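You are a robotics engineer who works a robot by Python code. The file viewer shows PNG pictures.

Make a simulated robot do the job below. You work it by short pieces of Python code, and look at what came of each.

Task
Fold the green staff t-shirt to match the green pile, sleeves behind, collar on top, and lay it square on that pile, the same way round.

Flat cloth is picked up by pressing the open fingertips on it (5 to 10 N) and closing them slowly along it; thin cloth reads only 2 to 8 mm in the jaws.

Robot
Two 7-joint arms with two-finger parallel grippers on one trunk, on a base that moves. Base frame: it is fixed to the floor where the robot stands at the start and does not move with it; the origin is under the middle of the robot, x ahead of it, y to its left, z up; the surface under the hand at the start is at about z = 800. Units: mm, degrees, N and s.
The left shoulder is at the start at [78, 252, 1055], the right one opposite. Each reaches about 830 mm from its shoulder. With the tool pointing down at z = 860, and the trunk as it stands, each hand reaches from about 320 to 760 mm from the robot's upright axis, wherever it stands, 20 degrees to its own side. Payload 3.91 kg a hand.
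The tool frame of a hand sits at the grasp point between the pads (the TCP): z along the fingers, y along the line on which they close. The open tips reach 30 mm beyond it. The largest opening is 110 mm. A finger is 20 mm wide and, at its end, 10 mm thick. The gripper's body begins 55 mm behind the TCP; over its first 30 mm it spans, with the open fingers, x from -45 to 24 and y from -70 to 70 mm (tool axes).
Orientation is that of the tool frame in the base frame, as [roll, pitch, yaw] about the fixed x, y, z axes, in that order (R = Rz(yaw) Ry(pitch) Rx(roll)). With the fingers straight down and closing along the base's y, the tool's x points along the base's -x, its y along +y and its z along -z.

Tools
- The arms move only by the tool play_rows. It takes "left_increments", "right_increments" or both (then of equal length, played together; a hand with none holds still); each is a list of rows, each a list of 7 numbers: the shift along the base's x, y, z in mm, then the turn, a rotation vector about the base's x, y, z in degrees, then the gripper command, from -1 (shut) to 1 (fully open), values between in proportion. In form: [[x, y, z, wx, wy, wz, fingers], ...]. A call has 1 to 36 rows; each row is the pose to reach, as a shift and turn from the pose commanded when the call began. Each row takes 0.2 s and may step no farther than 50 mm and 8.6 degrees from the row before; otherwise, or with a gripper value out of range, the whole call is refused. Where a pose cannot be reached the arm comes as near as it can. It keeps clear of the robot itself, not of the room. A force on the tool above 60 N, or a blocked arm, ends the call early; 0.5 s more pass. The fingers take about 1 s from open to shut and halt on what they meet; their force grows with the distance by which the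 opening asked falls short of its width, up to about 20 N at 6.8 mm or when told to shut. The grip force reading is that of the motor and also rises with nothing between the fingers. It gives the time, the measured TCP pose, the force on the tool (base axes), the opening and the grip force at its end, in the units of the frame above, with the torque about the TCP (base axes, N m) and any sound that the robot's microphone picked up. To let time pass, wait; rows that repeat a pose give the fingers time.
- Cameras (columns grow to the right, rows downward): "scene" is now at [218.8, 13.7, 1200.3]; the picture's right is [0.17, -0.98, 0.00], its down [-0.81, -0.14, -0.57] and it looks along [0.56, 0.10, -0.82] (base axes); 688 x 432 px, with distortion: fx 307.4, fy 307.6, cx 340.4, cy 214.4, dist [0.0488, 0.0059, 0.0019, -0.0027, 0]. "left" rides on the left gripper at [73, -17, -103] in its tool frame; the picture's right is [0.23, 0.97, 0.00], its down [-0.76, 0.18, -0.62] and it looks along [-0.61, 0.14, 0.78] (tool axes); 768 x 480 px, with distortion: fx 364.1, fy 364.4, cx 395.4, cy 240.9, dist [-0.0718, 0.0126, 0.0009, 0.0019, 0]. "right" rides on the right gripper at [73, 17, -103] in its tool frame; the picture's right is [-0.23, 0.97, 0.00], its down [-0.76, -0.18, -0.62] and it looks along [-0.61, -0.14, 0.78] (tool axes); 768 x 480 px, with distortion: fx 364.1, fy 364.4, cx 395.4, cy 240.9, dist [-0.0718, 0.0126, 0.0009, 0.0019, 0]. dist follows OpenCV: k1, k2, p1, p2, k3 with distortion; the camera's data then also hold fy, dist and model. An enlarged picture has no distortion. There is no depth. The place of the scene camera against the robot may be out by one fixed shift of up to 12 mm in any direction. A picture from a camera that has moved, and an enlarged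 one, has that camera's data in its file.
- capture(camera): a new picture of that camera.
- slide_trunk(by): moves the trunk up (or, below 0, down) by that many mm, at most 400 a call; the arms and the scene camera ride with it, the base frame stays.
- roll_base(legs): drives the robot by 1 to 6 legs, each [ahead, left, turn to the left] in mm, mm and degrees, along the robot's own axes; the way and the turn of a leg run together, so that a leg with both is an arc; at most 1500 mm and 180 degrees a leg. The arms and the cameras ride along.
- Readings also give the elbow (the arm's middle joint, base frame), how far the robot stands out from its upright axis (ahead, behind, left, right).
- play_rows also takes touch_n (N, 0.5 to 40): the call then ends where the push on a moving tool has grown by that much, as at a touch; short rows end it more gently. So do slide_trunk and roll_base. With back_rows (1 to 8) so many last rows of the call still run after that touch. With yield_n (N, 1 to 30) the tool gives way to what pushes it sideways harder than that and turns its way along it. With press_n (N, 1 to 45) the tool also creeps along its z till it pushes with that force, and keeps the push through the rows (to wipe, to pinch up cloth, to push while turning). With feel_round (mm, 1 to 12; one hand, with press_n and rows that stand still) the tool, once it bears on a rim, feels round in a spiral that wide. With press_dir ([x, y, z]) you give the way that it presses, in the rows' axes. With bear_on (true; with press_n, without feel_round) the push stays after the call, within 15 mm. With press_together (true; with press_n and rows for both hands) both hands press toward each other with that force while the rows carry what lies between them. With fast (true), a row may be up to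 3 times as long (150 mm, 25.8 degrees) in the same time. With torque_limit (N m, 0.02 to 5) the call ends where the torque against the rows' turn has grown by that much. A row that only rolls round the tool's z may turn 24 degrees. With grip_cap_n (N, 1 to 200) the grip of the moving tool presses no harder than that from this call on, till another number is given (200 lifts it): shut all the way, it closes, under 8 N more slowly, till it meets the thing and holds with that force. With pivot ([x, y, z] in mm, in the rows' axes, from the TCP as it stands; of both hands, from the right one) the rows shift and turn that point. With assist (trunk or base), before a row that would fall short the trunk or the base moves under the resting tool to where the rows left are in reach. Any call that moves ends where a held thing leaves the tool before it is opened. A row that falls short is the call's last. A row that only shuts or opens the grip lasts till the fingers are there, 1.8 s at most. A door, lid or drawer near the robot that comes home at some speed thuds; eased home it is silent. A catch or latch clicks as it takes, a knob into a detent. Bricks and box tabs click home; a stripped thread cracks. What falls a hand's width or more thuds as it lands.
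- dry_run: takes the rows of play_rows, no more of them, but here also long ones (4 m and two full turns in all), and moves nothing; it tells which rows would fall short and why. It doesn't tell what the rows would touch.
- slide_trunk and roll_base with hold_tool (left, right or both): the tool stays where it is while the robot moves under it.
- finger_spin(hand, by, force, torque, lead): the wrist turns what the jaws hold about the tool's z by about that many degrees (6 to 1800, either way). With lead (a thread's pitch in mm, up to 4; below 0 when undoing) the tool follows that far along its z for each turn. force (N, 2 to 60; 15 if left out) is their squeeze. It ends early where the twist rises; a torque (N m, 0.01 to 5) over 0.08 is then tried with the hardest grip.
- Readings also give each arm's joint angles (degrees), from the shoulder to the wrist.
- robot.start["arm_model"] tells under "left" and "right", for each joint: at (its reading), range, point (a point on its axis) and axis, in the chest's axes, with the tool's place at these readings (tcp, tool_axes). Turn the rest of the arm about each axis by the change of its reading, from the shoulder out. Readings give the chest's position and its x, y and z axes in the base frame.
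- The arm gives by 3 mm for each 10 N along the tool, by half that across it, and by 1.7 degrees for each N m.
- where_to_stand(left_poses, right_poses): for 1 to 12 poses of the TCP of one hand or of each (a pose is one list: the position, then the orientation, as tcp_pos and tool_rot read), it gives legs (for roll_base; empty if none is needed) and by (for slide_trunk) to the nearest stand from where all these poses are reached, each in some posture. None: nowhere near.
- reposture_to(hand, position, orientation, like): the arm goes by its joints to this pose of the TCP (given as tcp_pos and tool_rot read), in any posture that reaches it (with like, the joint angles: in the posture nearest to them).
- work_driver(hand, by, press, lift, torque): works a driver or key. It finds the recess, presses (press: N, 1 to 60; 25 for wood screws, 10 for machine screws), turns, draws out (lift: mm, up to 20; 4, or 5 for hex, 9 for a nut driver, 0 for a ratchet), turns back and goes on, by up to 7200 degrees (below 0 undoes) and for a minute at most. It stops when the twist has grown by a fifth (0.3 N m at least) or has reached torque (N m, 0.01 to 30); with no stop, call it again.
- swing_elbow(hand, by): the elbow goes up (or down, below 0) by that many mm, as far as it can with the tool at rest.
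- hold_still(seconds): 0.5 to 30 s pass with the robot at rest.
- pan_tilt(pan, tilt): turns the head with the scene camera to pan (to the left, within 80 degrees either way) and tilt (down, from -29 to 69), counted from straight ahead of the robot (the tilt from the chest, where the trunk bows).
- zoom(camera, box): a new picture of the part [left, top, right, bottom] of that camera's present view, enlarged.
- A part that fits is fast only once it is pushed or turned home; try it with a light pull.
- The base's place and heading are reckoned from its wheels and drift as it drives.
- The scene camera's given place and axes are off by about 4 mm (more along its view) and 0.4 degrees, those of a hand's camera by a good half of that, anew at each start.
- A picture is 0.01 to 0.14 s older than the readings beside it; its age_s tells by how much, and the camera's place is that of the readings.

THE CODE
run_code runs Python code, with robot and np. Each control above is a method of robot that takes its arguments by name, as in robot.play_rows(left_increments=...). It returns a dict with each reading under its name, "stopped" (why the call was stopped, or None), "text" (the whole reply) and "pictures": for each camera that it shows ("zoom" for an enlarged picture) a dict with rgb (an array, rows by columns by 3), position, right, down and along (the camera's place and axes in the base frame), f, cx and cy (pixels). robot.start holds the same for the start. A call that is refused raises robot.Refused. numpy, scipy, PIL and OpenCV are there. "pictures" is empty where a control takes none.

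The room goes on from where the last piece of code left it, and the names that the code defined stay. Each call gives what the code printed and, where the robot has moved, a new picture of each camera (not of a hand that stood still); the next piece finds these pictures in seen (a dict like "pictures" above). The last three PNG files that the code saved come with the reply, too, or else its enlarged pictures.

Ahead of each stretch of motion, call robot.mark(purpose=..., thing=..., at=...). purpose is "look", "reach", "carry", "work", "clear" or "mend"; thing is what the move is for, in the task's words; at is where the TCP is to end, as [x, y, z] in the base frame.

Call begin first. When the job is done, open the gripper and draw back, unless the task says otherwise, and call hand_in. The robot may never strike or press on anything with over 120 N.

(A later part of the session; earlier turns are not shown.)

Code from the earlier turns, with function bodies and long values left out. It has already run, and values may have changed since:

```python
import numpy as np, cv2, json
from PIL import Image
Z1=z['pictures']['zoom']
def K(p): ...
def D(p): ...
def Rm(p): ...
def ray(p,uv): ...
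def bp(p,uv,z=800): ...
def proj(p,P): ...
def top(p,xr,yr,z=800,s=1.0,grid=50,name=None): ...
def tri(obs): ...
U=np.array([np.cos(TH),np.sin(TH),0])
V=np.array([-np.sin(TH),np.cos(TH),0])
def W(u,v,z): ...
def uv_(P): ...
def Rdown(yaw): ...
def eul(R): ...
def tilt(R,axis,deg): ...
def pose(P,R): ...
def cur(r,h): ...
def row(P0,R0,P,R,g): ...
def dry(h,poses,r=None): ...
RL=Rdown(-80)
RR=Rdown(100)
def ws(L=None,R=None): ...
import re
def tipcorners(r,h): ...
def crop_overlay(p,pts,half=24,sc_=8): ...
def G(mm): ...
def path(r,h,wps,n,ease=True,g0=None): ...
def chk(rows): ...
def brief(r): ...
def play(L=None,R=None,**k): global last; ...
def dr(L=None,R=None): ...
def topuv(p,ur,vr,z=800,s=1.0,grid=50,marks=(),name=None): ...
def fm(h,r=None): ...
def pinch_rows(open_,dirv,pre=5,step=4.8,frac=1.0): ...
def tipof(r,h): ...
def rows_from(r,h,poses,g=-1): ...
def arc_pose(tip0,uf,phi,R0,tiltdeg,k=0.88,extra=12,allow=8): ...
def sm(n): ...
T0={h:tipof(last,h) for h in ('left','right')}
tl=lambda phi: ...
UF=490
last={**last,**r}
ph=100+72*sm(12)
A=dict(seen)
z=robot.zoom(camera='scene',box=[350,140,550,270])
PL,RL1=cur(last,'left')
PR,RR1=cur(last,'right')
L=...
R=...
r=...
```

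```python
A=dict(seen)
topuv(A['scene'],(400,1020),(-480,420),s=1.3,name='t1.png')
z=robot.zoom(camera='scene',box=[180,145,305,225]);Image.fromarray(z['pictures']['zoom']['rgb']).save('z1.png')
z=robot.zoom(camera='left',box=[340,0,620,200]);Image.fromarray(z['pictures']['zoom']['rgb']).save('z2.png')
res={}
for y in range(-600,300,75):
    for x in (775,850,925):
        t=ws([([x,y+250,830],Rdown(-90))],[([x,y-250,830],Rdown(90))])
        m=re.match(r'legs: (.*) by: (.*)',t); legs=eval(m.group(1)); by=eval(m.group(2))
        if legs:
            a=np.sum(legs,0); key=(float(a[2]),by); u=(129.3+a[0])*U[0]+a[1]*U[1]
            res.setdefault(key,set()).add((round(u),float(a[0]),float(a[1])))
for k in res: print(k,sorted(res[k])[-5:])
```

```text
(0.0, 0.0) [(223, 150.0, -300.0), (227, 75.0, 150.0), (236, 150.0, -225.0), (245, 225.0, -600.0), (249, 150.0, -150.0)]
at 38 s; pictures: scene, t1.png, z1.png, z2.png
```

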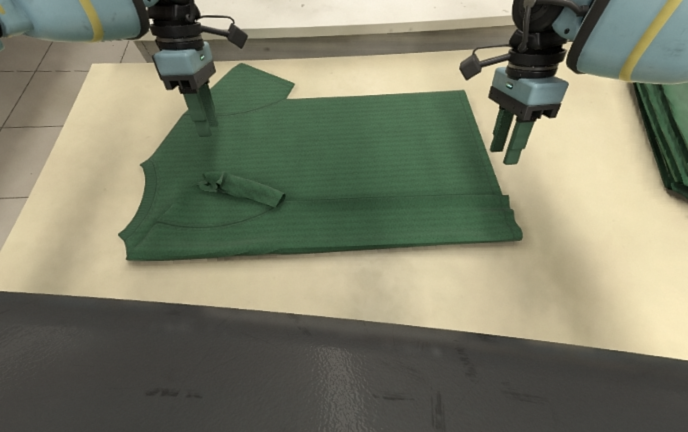

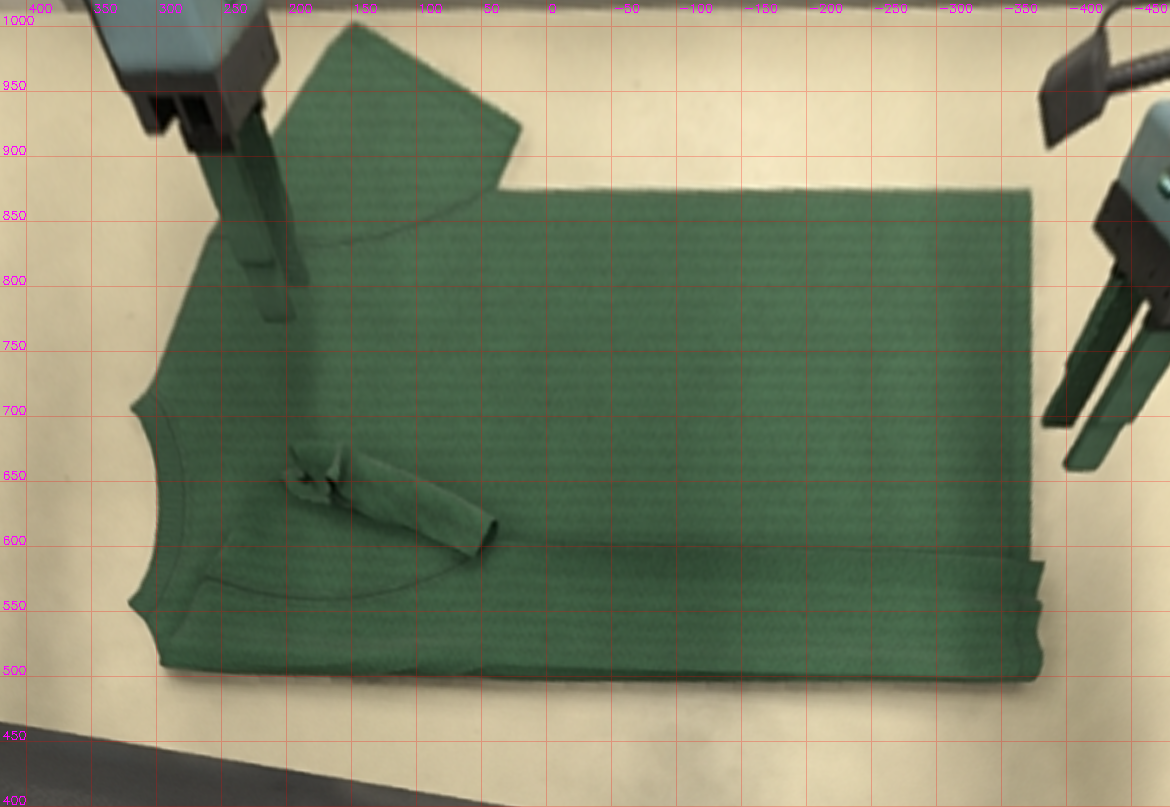

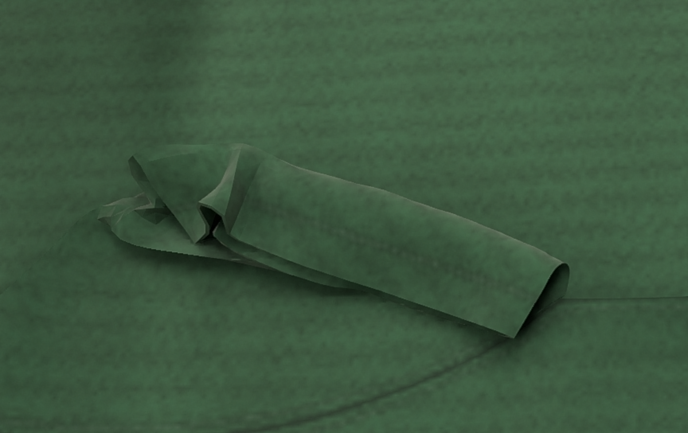

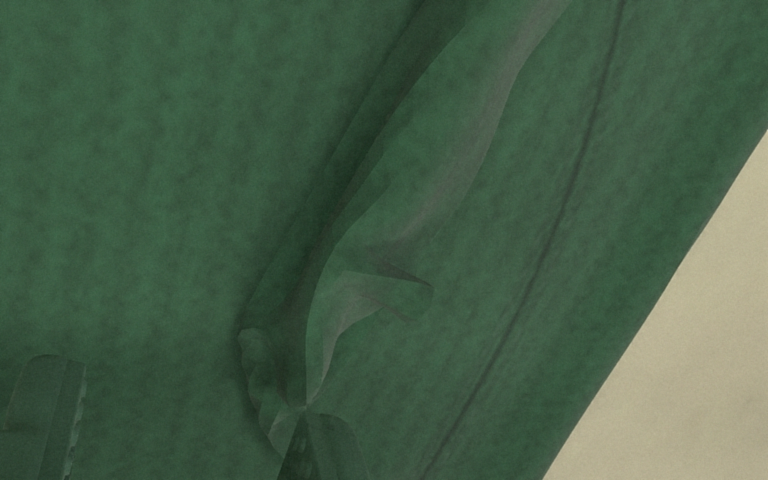

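```python
robot.mark(purpose="mend",thing="green staff t-shirt, rolled cuff of the near sleeve",at=W(597,158,841).round().tolist())
RS=Rdown(-30)
L=path(last,'left',[(0.65,W(610,160,885),Rdown(-40),55),(1,W(594,159,841),RS,55)],13)
if dr(L): r=play(L)
```

```text
L step (np.float64(19.7), np.float64(6.9))
every row is in reach
t 41.5 stopped None base [129.3, 0.8, 0.2]
left uvz [594.3 159.6] 840.8 rot [179.9, 0.1, -29.9] F [0.3, 0.0, 0.1] gap 55.4 gf 0.1 q [123.0, 51.5, -123.2, 116.4, -97.7, 63.8, 35.2]
right uvz [ 636.4 -350.5] 900.1 rot [-154.8, 0.3, 100.0] F [0.1, 0.0, -0.1] gap 37.6 gf 0.1 q [114.0, 24.8, -104.9, 60.2, -72.9, 99.4, -65.6]
>> ["left joints allow a turn about the tool's z of: [200.0, -140.0]"]
at 42 s; pictures: scene, left
```

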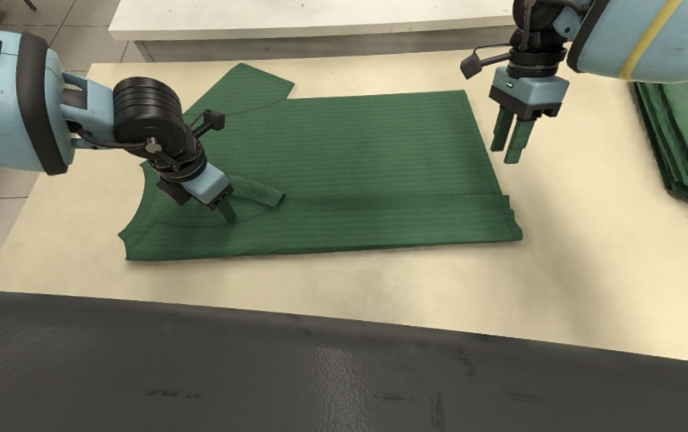

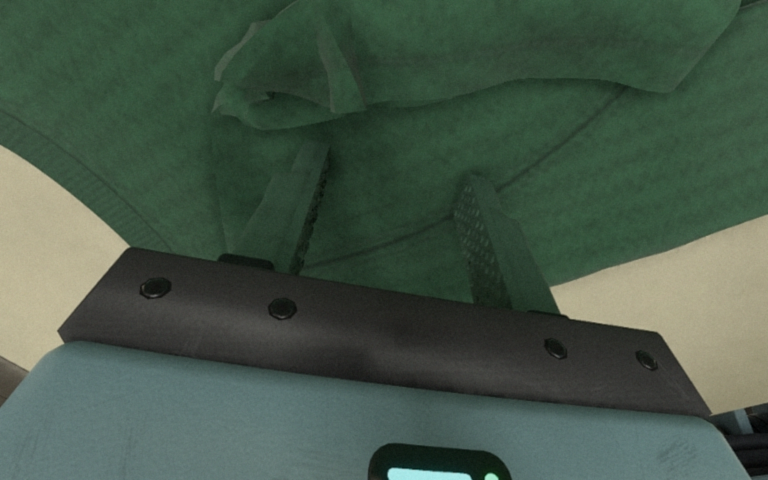

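```python
robot.mark(purpose="mend",thing="green staff t-shirt, rolled cuff of the near sleeve",at=W(760,125,890).round().tolist())
L=path(last,'left',[(0.12,W(606,156,839.5),RS,55),(0.72,W(722,122,839.5),RS,55),(1,W(765,125,890),Rdown(-45),50)],18,ease=False)
if dr(L): r=play(L)
```

```text
L step (np.float64(15.9), np.float64(3.0))
every row is in reach
t 45.6 stopped None base [129.3, 0.8, 0.2]
left uvz [764.5 124.5] 890.2 rot [180.0, -0.1, -45.3] F [0.2, 0.2, 0.1] gap 49.5 gf 0.1 q [119.8, 33.9, -112.4, 74.3, -80.5, 72.2, -7.1]
right uvz [ 636.3 -350.4] 899.8 rot [-154.8, 0.3, 100.0] F [0.0, 0.0, -0.1] gap 37.6 gf 0.0 q [113.9, 24.8, -104.9, 60.2, -72.9, 99.3, -65.6]
>> ["left joints allow a turn about the tool's z of: [160.0, -180.0]"]
at 46 s; pictures: scene, left
```

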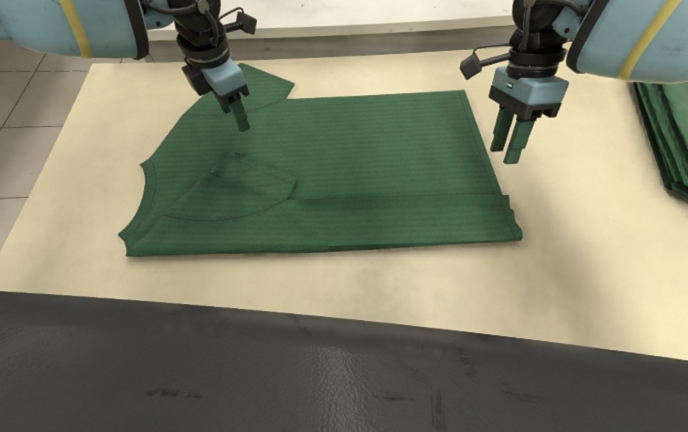

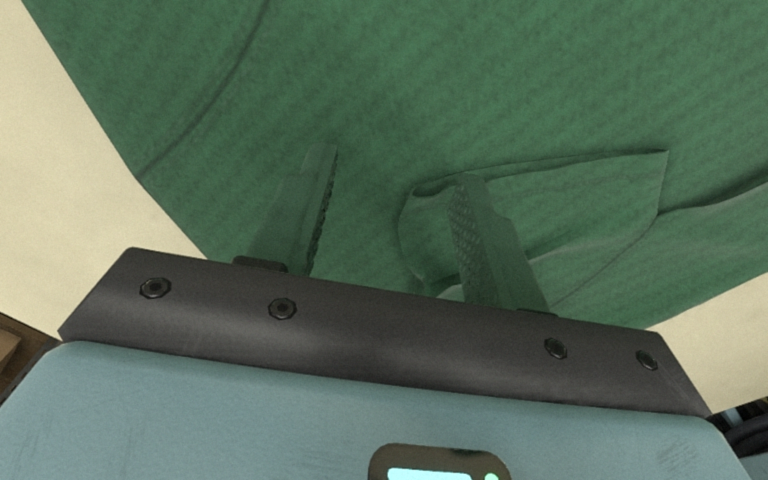

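```python
A=dict(seen)
topuv(A['scene'],(400,1020),(-480,420),s=1.3,name='t1.png')
z=robot.zoom(camera='scene',box=[110,130,330,270]);Image.fromarray(z['pictures']['zoom']['rgb']).save('z1.png')
```

```text
at 46 s; pictures: t1.png, z1.png
```

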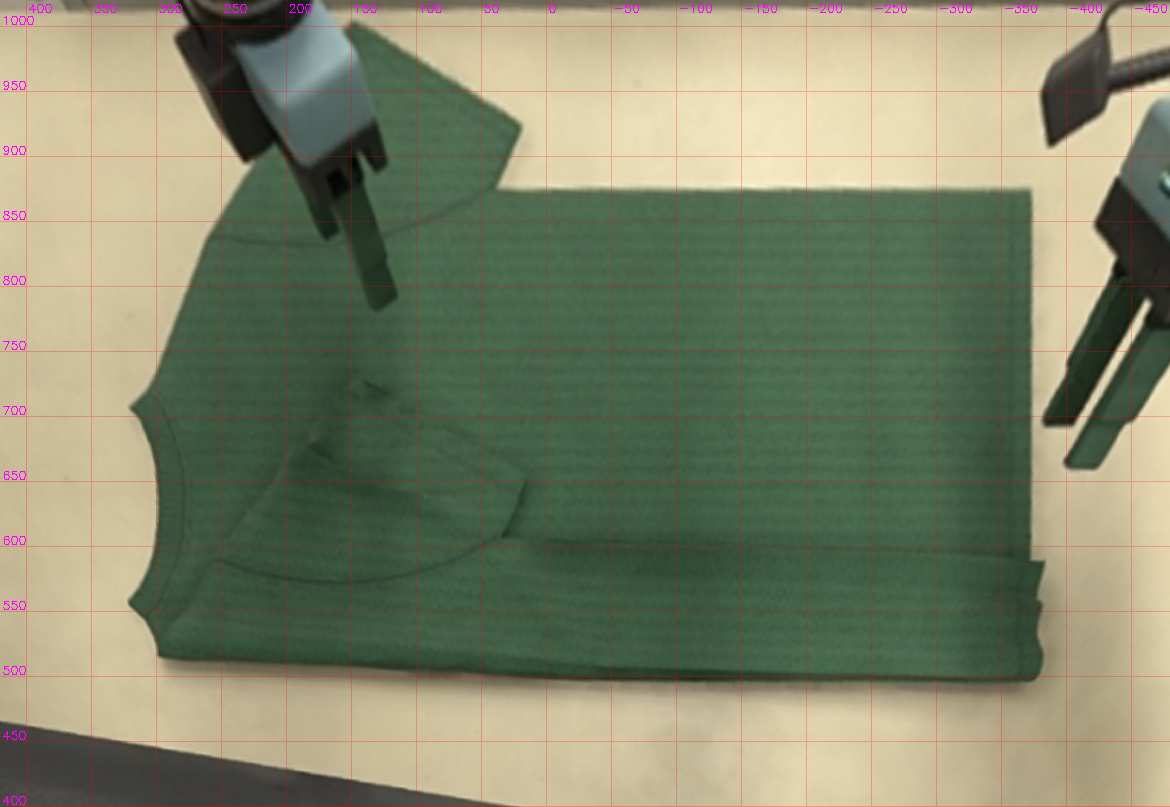

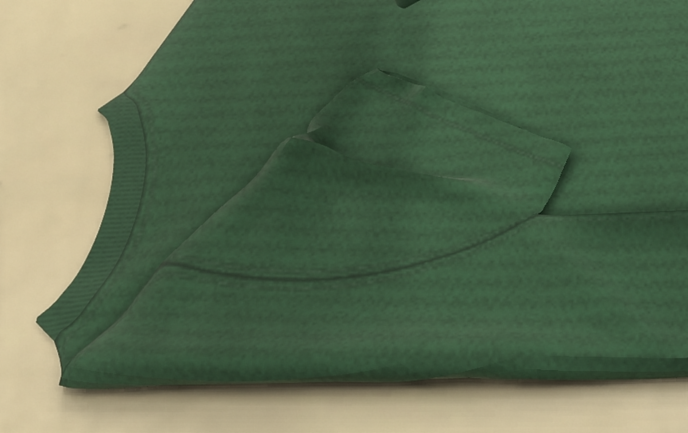

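```python
robot.mark(purpose="reach",thing="green staff t-shirt, far sleeve and hem corner",at=W(961,153,880).round().tolist())
r=robot.roll_base(legs=[[120,0,0]]); last={**last,**r}; brief(r); print(r['text'][-400:])
L=path(last,'left',[(1,W(960,153,880),RL,38)],9)
R=path(last,'right',[(1,W(847,-353,880),RR,38)],9)
if r['stopped'] is None and dr(L,R): r=play(L,R)
```

```text
t 47.5 stopped None base [251.6, 1.1, -0.1]
left uvz [883.2 102.1] 890.3 rot [-179.9, -0.2, -45.4] F [0.3, -0.2, 0.0] gap 49.5 gf 0.1 q [119.8, 33.9, -112.4, 74.4, -80.5, 72.1, -7.0]
right uvz [ 753.8 -372.4] 900.4 rot [-154.8, 0.3, 99.8] F [-0.2, 0.1, -0.1] gap 37.6 gf 0.1 q [113.9, 24.8, -104.9, 60.2, -72.9, 99.3, -65.6]
pper_force: 0.1
right_joint angles: [113.9, 24.8, -104.9, 60.2, -72.9, 99.3, -65.6]
right_elbow: [624.0, -366.1, 1142.1]
trunk travel left (down, up): [-417.0, 97.0]
robot x, y, heading: [251.6, 1.1, -0.1]
stands out: [700.0, 280.0, 490.0, 440.0]
chest position: [291.5, -0.6, 1163.9]
chest axes: [[0.9067, -0.0019, -0.4217], [0.0021, 1.0, 0.0], [0.4217, -0.0009, 0.9067]]
head pan, tilt: [6.0, 62.0]
L step (np.float64(12.8), np.float64(4.8))
R step (np.float64(13.5), np.float64(3.5))
every row is in reach
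t 49.6 stopped None base [251.9, 1.1, -0.1]
left uvz [960.  153.7] 879.9 rot [-179.9, -0.2, -80.2] F [-0.1, 0.0, 0.2] gap 38.4 gf 0.1 q [113.0, 26.3, -107.3, 43.3, -77.7, 76.2, -64.3]
right uvz [ 847.9 -352.6] 879.5 rot [179.9, 0.1, 99.9] F [-0.3, 0.1, -0.2] gap 37.6 gf 0.1 q [112.3, 20.8, -102.7, 55.5, -84.4, 77.3, -65.6]
>> ["left joints allow a turn about the tool's z of: [100.0, -240.0]", "right joints allow a turn about the tool's z of: [240.0, -100.0]"]
at 50 s; pictures: scene, right, left
```

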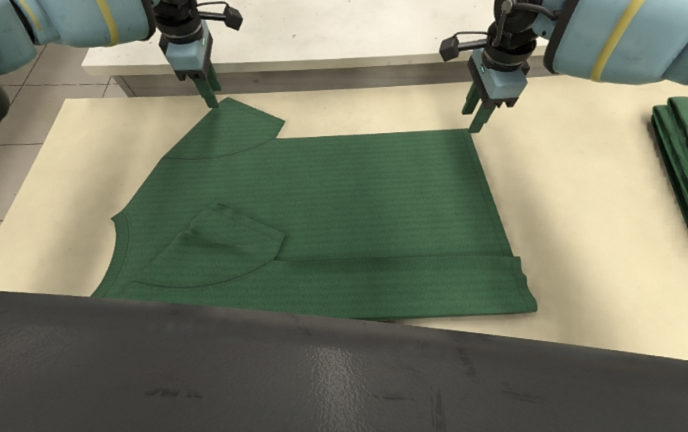

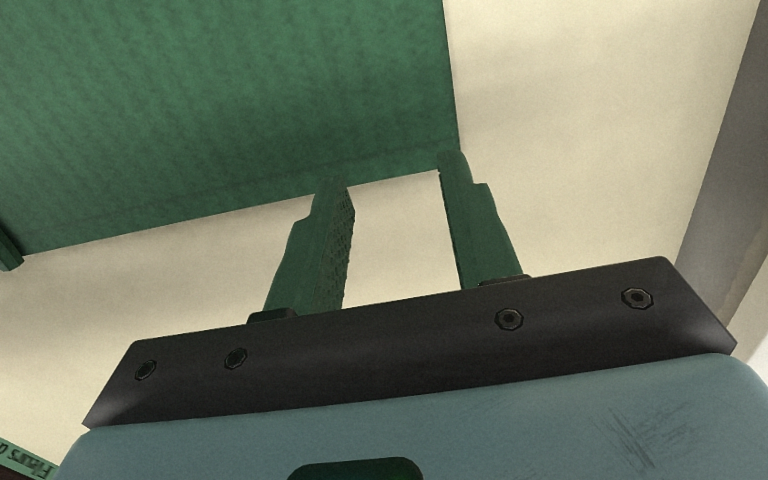

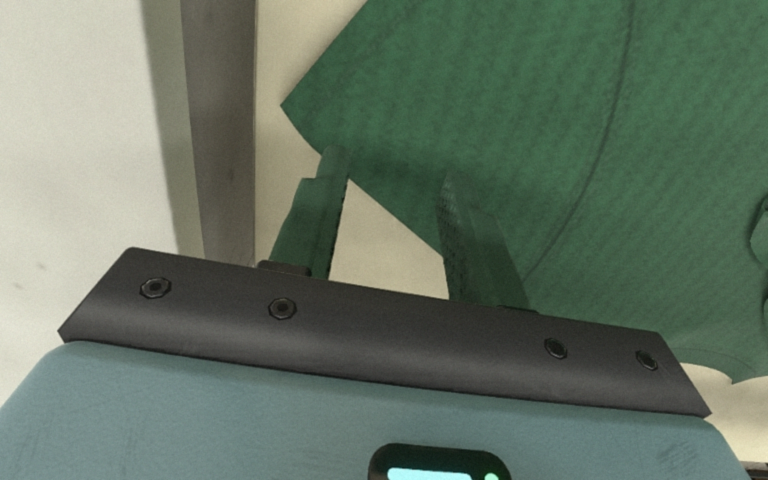

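```python
A=dict(seen)
a=topuv(A['left'],(800,1040),(40,280),s=2.5,grid=20,marks=fm('left'))
b=topuv(A['right'],(700,940),(-460,-220),s=2.5,grid=20,marks=fm('right'))
Image.fromarray(np.hstack([a,b])).save('t1.png')
topuv(A['scene'],(400,1020),(-480,420),s=1.3,name='t2.png')
robot.mark(purpose="look",thing="green pile",at=list(last['right_tcp_pos']))
r=robot.pan_tilt(pan=-50,tilt=50); last={**last,**r}
```

```text
at 51 s; pictures: scene, t1.png, t2.png
```

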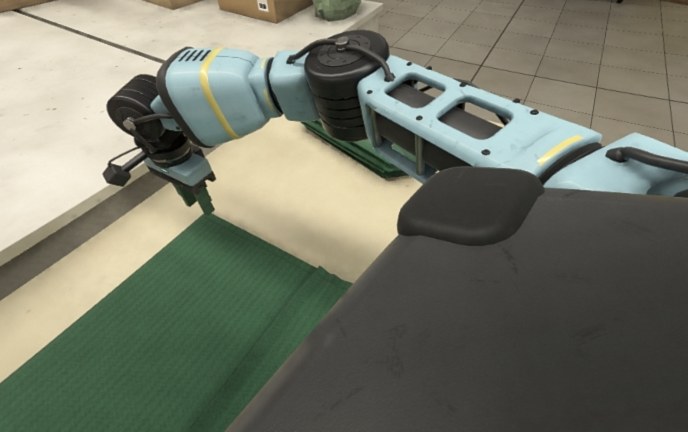

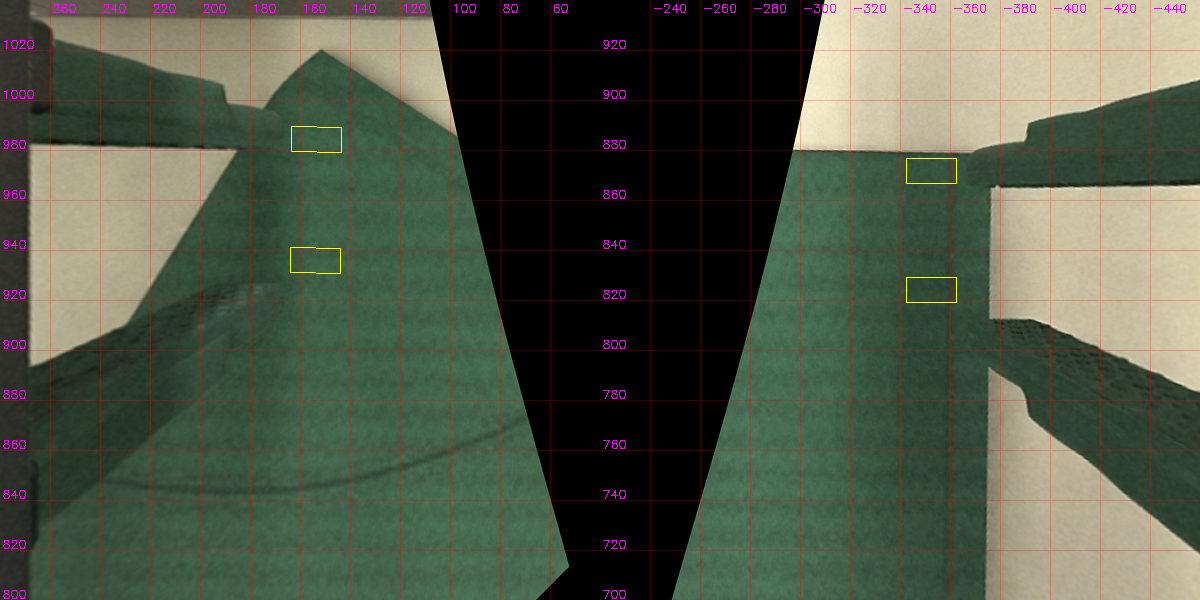

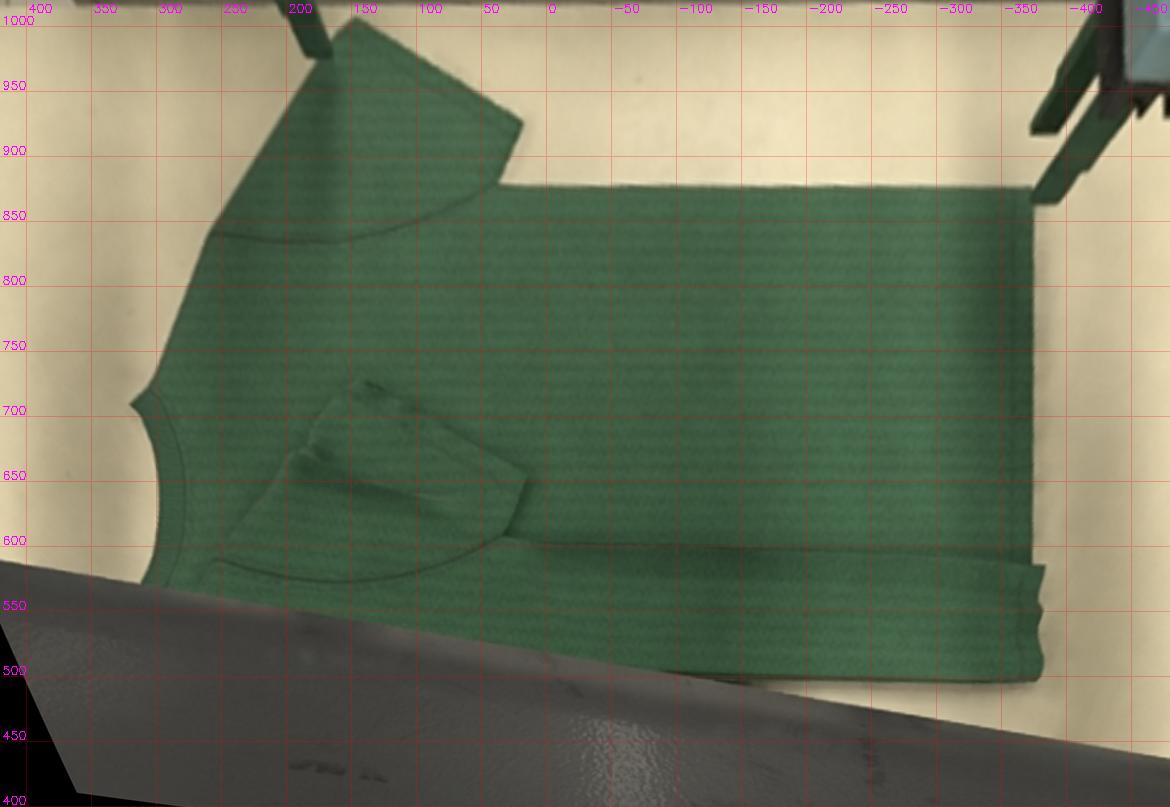

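```python
z=robot.zoom(camera='scene',box=[290,105,430,195]);Z5=z['pictures']['zoom'];Image.fromarray(Z5['rgb']).save('z1.png')
a=topuv(Z5,(430,930),(-1050,-550),s=1.2,z=800);b=topuv(Z1,(430,930),(-1050,-550),s=1.2,z=800)
Image.fromarray(np.hstack([a,b])).save('t1.png')
```

```text
at 51 s; pictures: z1.png, t1.png
```

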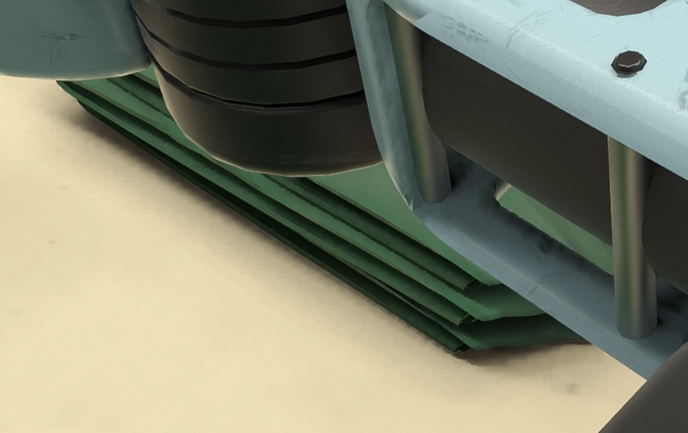

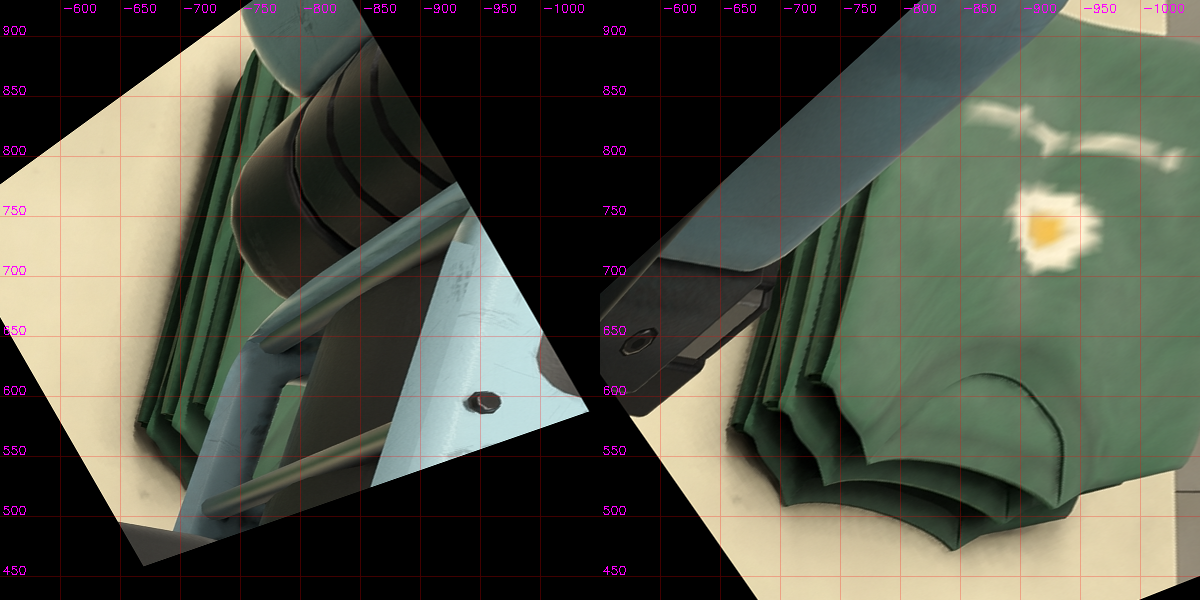

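```python
for n,a,b in (('speck',(343,402),(572,388)),('bot',(262,369),(459,349)),('mid',(265,341),(465,321)),('top',(266,307),(469,286))):
    print(n,tri([(Z1,a),(Z5,b)]))
robot.mark(purpose="reach",thing="green staff t-shirt, far sleeve and hem corner",at=W(966,156,830).round().tolist())
r=robot.pan_tilt(pan=6,tilt=60); last={**last,**r}
L=path(last,'left',[(1,W(966,157,839),RL,38)],5)
R=path(last,'right',[(1,W(850,-356,837),RR,38)],5)
if dr(L,R):
    r=play(L,R)
    still=[[0,0,0,0,0,0,G(38)]]*5
    r=play(still,still,press_n=7)
```

```text
speck (array([ 630.2, -576.9,  790.7]), [1.6, 1.6])
bot (array([ 688.7, -564.1,  792.6]), [0.0, 0.0])
mid (array([ 688.3, -565.8,  811.1]), [0.3, 0.3])
top (array([ 689.9, -567.6,  832.1]), [0.5, 0.5])
L step (np.float64(10.3), np.float64(0.1))
R step (np.float64(10.6), np.float64(0.1))
every row is in reach
t 54.3 stopped None base [251.9, 1.1, -0.1]
left uvz [966.7 155.9] 838.5 rot [179.7, 0.3, -80.1] F [0.0, -0.1, 0.3] gap 38.4 gf 0.0 q [107.7, 21.2, -106.6, 32.0, -77.3, 74.6, -69.9]
right uvz [ 850.1 -356. ] 837.5 rot [-180.0, 0.1, 100.4] F [-0.2, 0.0, 0.1] gap 37.6 gf 0.0 q [108.1, 18.8, -103.1, 50.5, -85.4, 74.1, -68.7]
>> ["left joints allow a turn about the tool's z of: [100.0, -240.0]", "right joints allow a turn about the tool's z of: [240.0, -100.0]"]
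t 55.8 stopped None base [251.9, 1.1, -0.1]
left uvz [966.7 156.8] 828.6 rot [179.8, 0.2, -80.0] F [0.2, 0.2, 7.9] gap 37.2 gf 0.0 q [106.2, 19.9, -106.2, 29.1, -77.1, 73.9, -71.4]
right uvz [ 849.8 -356.1] 826.5 rot [-180.0, 0.1, 100.4] F [0.5, -0.3, 7.5] gap 37.6 gf 0.0 q [106.8, 18.0, -103.1, 48.7, -85.6, 73.3, -69.5]
>> ["left joints allow a turn about the tool's z of: [100.0, -240.0]", "right joints allow a turn about the tool's z of: [240.0, -100.0]"]
at 56 s; pictures: scene, right, left
```

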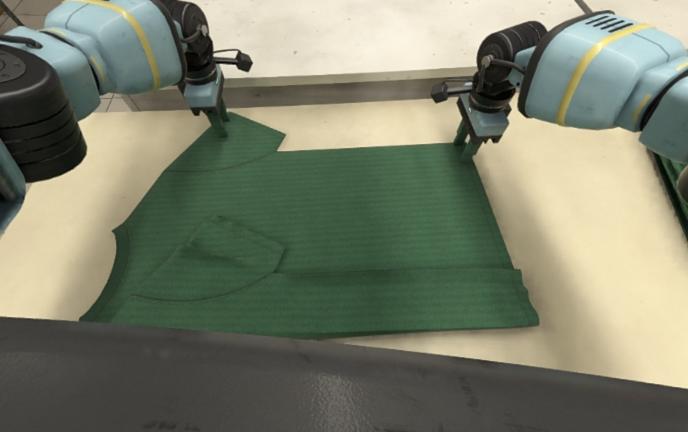

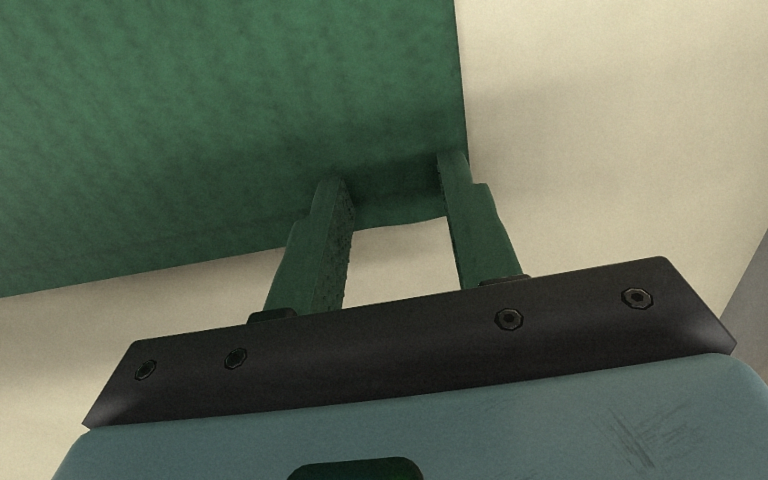

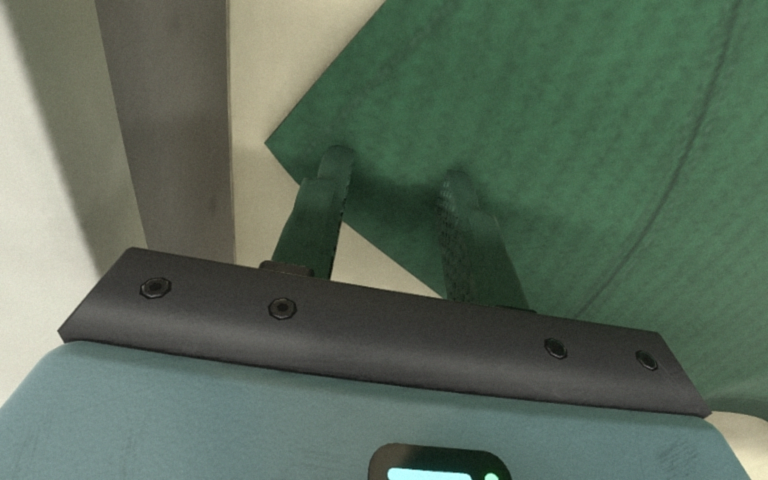

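```python
pr=pinch_rows(37.5,-U,pre=2)
r=play(pr,pr,press_n=7)
T0={h:tipof(last,h) for h in ('left','right')}
print({h:(uv_(t),t[2]) for h,t in T0.items()})
UFl,UFr=803,782
ok=all(2<last[h+'_finger_gap']<9 for h in ('left','right'))
ph=100*sm(14)
L=rows_from(last,'left',[arc_pose(T0['left'],UFl,p,RL,tl(p),allow=0) for p in ph])
R=rows_from(last,'right',[arc_pose(T0['right'],UFr,p,RR,tl(p),allow=0) for p in ph])
robot.mark(purpose="work",thing="green staff t-shirt, fold the far side in",at=arc_pose(T0['left'],UFl,180,RL,40,allow=0)[0].round().tolist())
if ok and dr(L,R): r=play(L,R)
```

```text
t 58.8 stopped None base [251.9, 1.1, -0.1]
left uvz [950.  156.4] 828.9 rot [-180.0, 0.2, -79.9] F [0.9, 0.3, 6.9] gap 4.2 gf 20.0 q [108.2, 26.1, -107.5, 43.0, -79.0, 71.8, -63.7]
right uvz [ 833.7 -356. ] 826.9 rot [180.0, -0.1, 100.2] F [1.1, 0.5, 6.6] gap 4.8 gf 20.0 q [107.5, 21.8, -103.6, 56.6, -86.6, 72.5, -65.3]
>> ["left joints allow a turn about the tool's z of: [100.0, -240.0]", "right joints allow a turn about the tool's z of: [240.0, -100.0]"]
{'left': (array([949.99294874, 156.516388  ]), np.float64(798.9001827702663)), 'right': (array([ 833.65130663, -355.91768728]), np.float64(796.9000456926013))}
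L step (np.float64(23.1), np.float64(2.7))
R step (np.float64(9.1), np.float64(2.7))
every row is in reach
t 62.1 stopped None base [251.9, 1.1, -0.1]
left uvz [770.7 156.4] 958.4 rot [-167.0, -0.2, -79.9] F [0.2, 0.0, -0.3] gap 4.2 gf 20.1 q [129.5, 58.9, -110.2, 118.3, -99.2, 75.0, -19.2]
right uvz [ 765.6 -355.5] 873.5 rot [166.6, 0.0, 100.0] F [-0.3, 0.3, -0.2] gap 4.6 gf 19.9 q [114.0, 41.0, -105.7, 95.8, -102.8, 64.8, -41.2]
>> ["left joints allow a turn about the tool's z of: [150.0, -190.0]", "right joints allow a turn about the tool's z of: [220.0, -130.0]"]
at 62 s; pictures: scene, right, left
```

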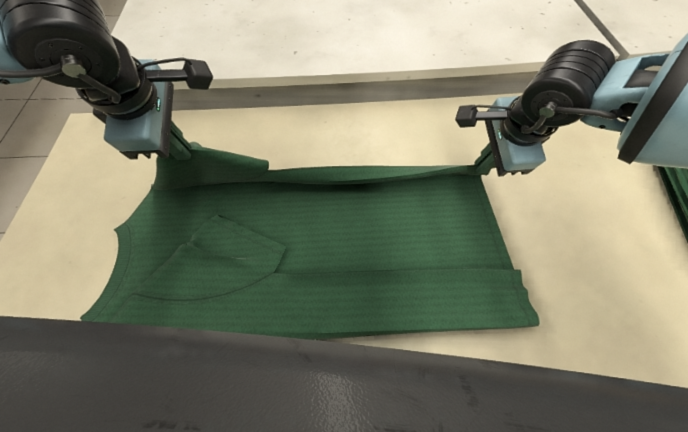

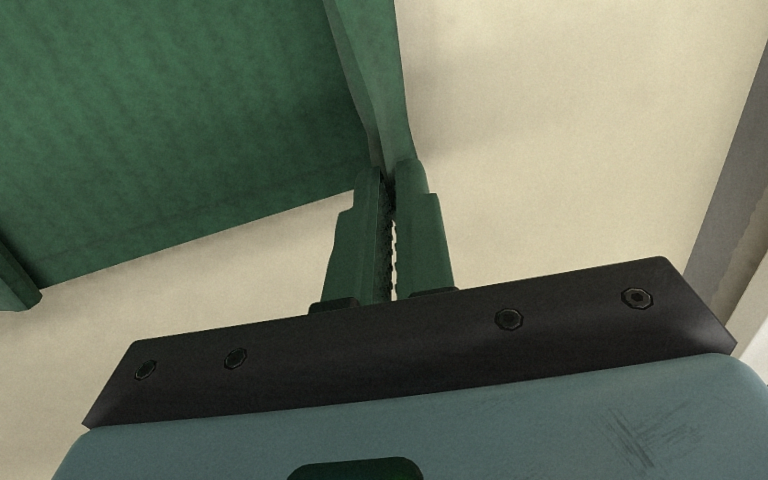

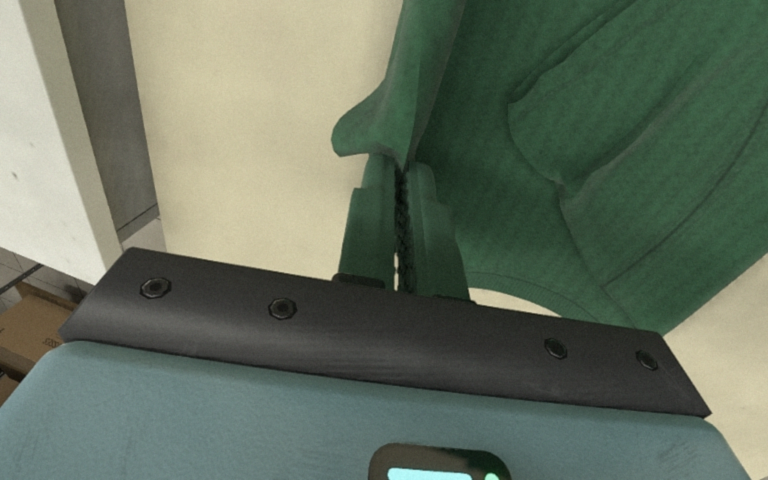

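```python
r=robot.roll_base(legs=[[-125,0,0]],hold_tool='both'); last={**last,**r}; brief(r)
ph=100+68*sm(12)
L=rows_from(last,'left',[arc_pose(T0['left'],UFl,p,RL,tl(p+12*(p-100)/68),extra=10,allow=0) for p in ph])
R=rows_from(last,'right',[arc_pose(T0['right'],UFr,p,RR,tl(p+12*(p-100)/68),extra=12,allow=0) for p in ph])
if r['stopped'] is None and dr(L,R): r=play(L,R)
for h in ('left','right'): t=tipof(last,h); print(h,uv_(t),t[2])
c=robot.capture(camera='scene')['pictures']['scene']
topuv(c,(400,900),(-480,420),s=1.3,name='t1.png');
```

```text
t 66.6 stopped None base [125.5, 0.5, -0.1]
left uvz [772.  155.4] 958.8 rot [-166.6, -0.2, -80.0] F [-0.1, 0.0, 0.0] gap 4.2 gf 19.8 q [125.1, 44.1, -107.6, 87.7, -93.1, 71.7, -35.2]
right uvz [ 766.5 -357.4] 873.6 rot [166.7, 0.2, 99.9] F [-0.4, 0.3, 0.0] gap 4.6 gf 20.2 q [109.7, 22.9, -99.8, 54.4, -92.4, 65.4, -66.9]
L step (np.float64(18.4), np.float64(2.8))
R step (np.float64(7.2), np.float64(2.8))
every row is in reach
t 70.1 stopped None base [125.5, 0.5, -0.1]
left uvz [639.4 156. ] 857.7 rot [-140.0, 0.0, -79.9] F [-0.2, 0.5, -0.6] gap 4.1 gf 20.1 q [111.6, 56.0, -118.0, 128.8, -154.5, 71.8, 13.2]
right uvz [ 712.8 -355.3] 839.8 rot [140.0, 0.1, 99.9] F [-0.6, 0.3, 0.2] gap 4.4 gf 20.0 q [103.9, 42.1, -103.6, 92.1, -137.8, 44.7, -25.7]
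>> ["left joints allow a turn about the tool's z of: [200.0, -200.0]", "right joints allow a turn about the tool's z of: [250.0, -180.0]"]
left [658.69342351 156.07187662] 834.7186667064307
right [ 732.11935692 -355.35391242] 816.818701708994
at 71 s; pictures: scene, right, left, t1.png
```

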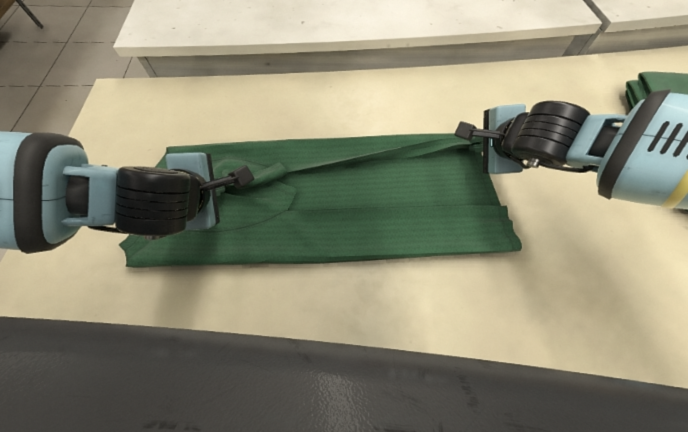

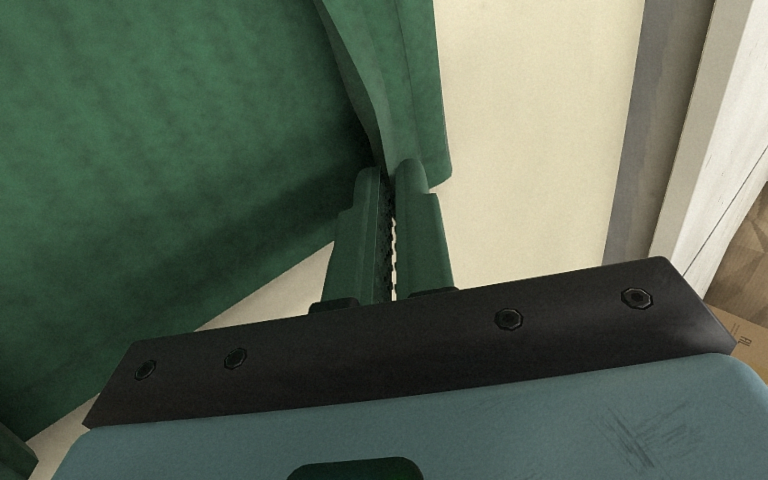

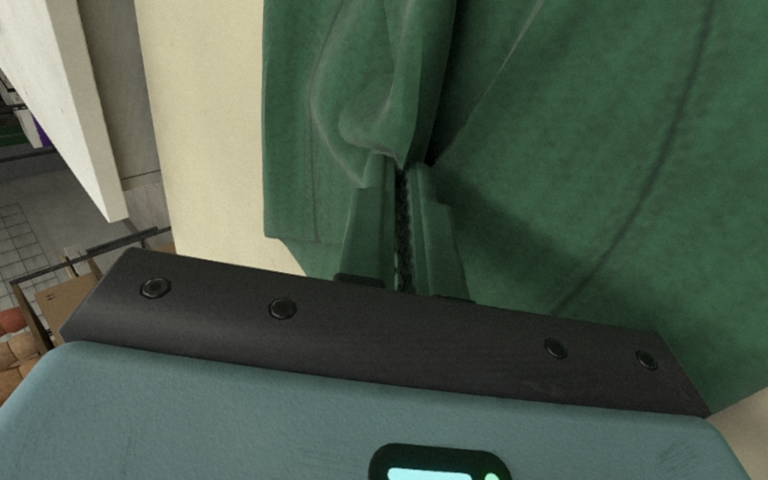

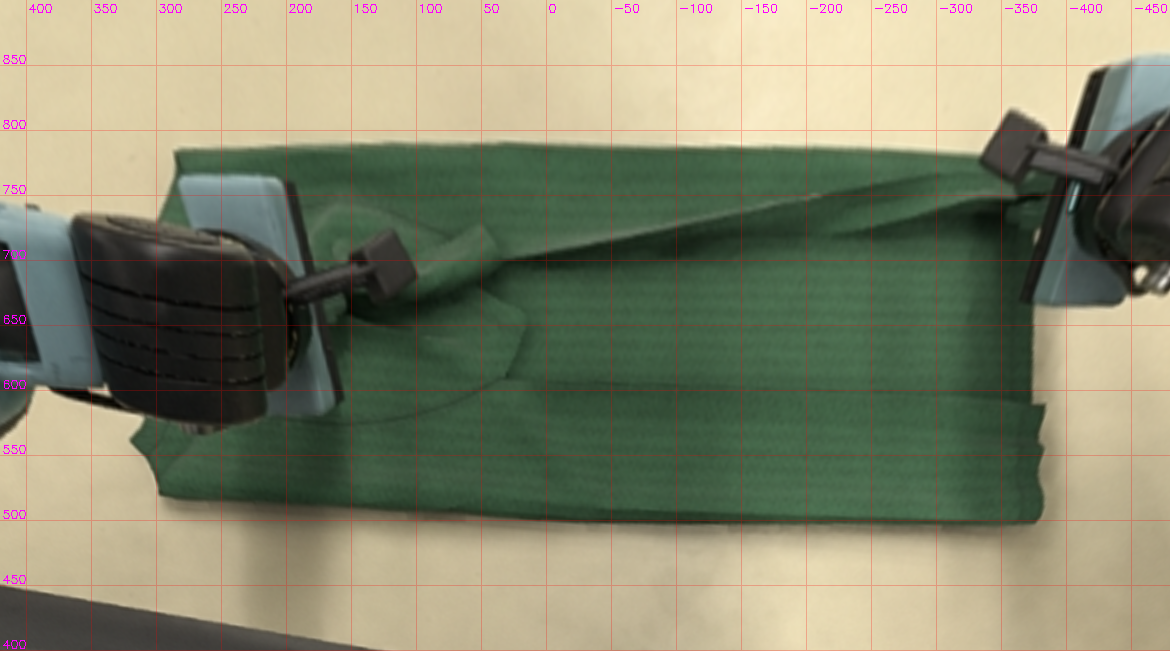

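```python
robot.mark(purpose="clear",thing="green staff t-shirt, far side",at=W(590,156,890).round().tolist())
PL,RL1=cur(last,'left');PR,RR1=cur(last,'right')
L=path(last,'left',[(0.2,PL+W(-5,0,-9),RL1,0),(0.45,PL+W(0,0,-3),RL1,26),(0.75,PL+W(-25,0,4),tilt(RL,V,-28),30),(1,PL+W(-35,0,35),tilt(RL,V,-10),45)],16,ease=False,g0=0)
R=path(last,'right',[(0.2,PR+W(-2,0,0),RR1,0),(0.45,PR+W(3,0,7),RR1,26),(0.75,PR+W(-40,0,14),RR1,30),(1,PR+W(-75,0,60),tilt(RR,V,-20),38)],16,ease=False,g0=0)
if dr(L,R): r=play(L,R)
c=robot.capture(camera='scene')['pictures']['scene']
topuv(c,(400,900),(-480,420),s=1.3,name='t1.png');
```

```text
L step (np.float64(10.5), np.float64(4.5))
R step (np.float64(18.0), np.float64(5.0))
every row is in reach
t 75.5 stopped None base [125.5, 0.5, -0.1]
left uvz [605.2 156.2] 892.9 rot [-170.2, -0.1, -80.0] F [-0.1, 0.2, -0.3] gap 45.1 gf 0.1 q [122.5, 56.3, -113.9, 123.3, -106.2, 71.0, -9.7]
right uvz [ 637.2 -356. ] 899.7 rot [160.1, -0.2, 100.2] F [-0.7, 0.0, -0.1] gap 38.2 gf 0.0 q [115.1, 47.6, -103.9, 102.7, -108.4, 63.0, -39.6]
>> ["left joints allow a turn about the tool's z of: [160.0, -180.0]", "right joints allow a turn about the tool's z of: [220.0, -130.0]"]
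at 75 s; pictures: scene, right, left, t1.png
```

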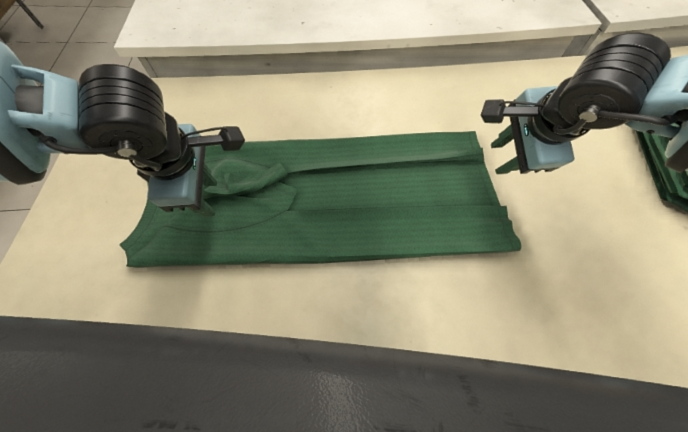

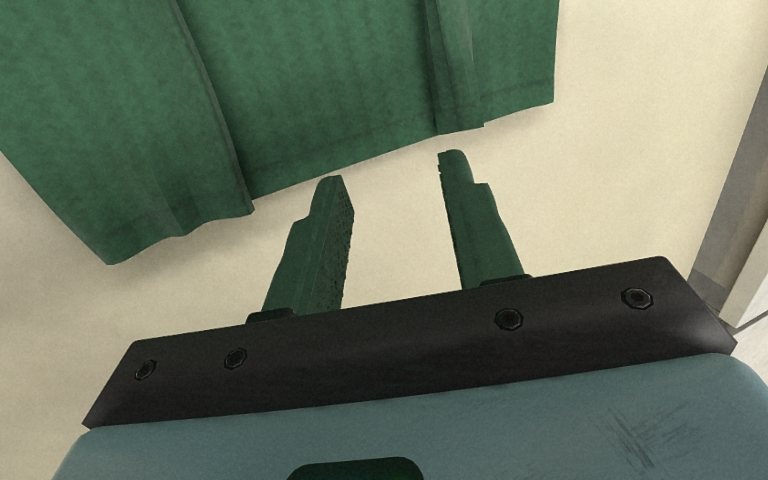

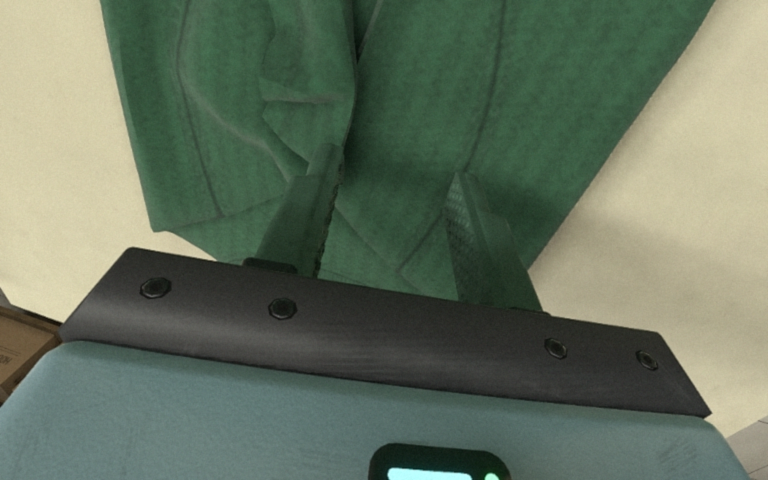

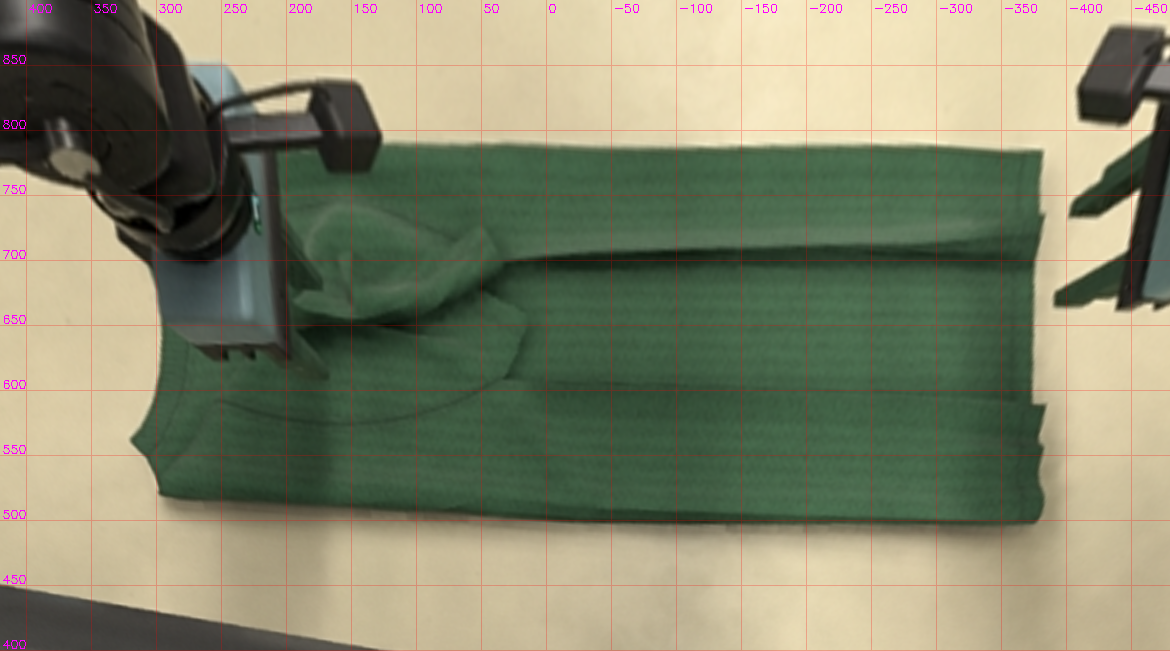

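```python
z=robot.zoom(camera='scene',box=[185,130,325,220]);Za=z['pictures']['zoom'];Image.fromarray(Za['rgb']).save('z1.png')
z=robot.zoom(camera='scene',box=[360,110,530,220]);Zb=z['pictures']['zoom'];Image.fromarray(Zb['rgb']).save('z2.png')
z=robot.zoom(camera='right',box=[380,20,580,150]);Zc=z['pictures']['zoom'];Image.fromarray(Zc['rgb']).save('z3.png')
```

```text
at 75 s; pictures: z1.png, z2.png, z3.png
```

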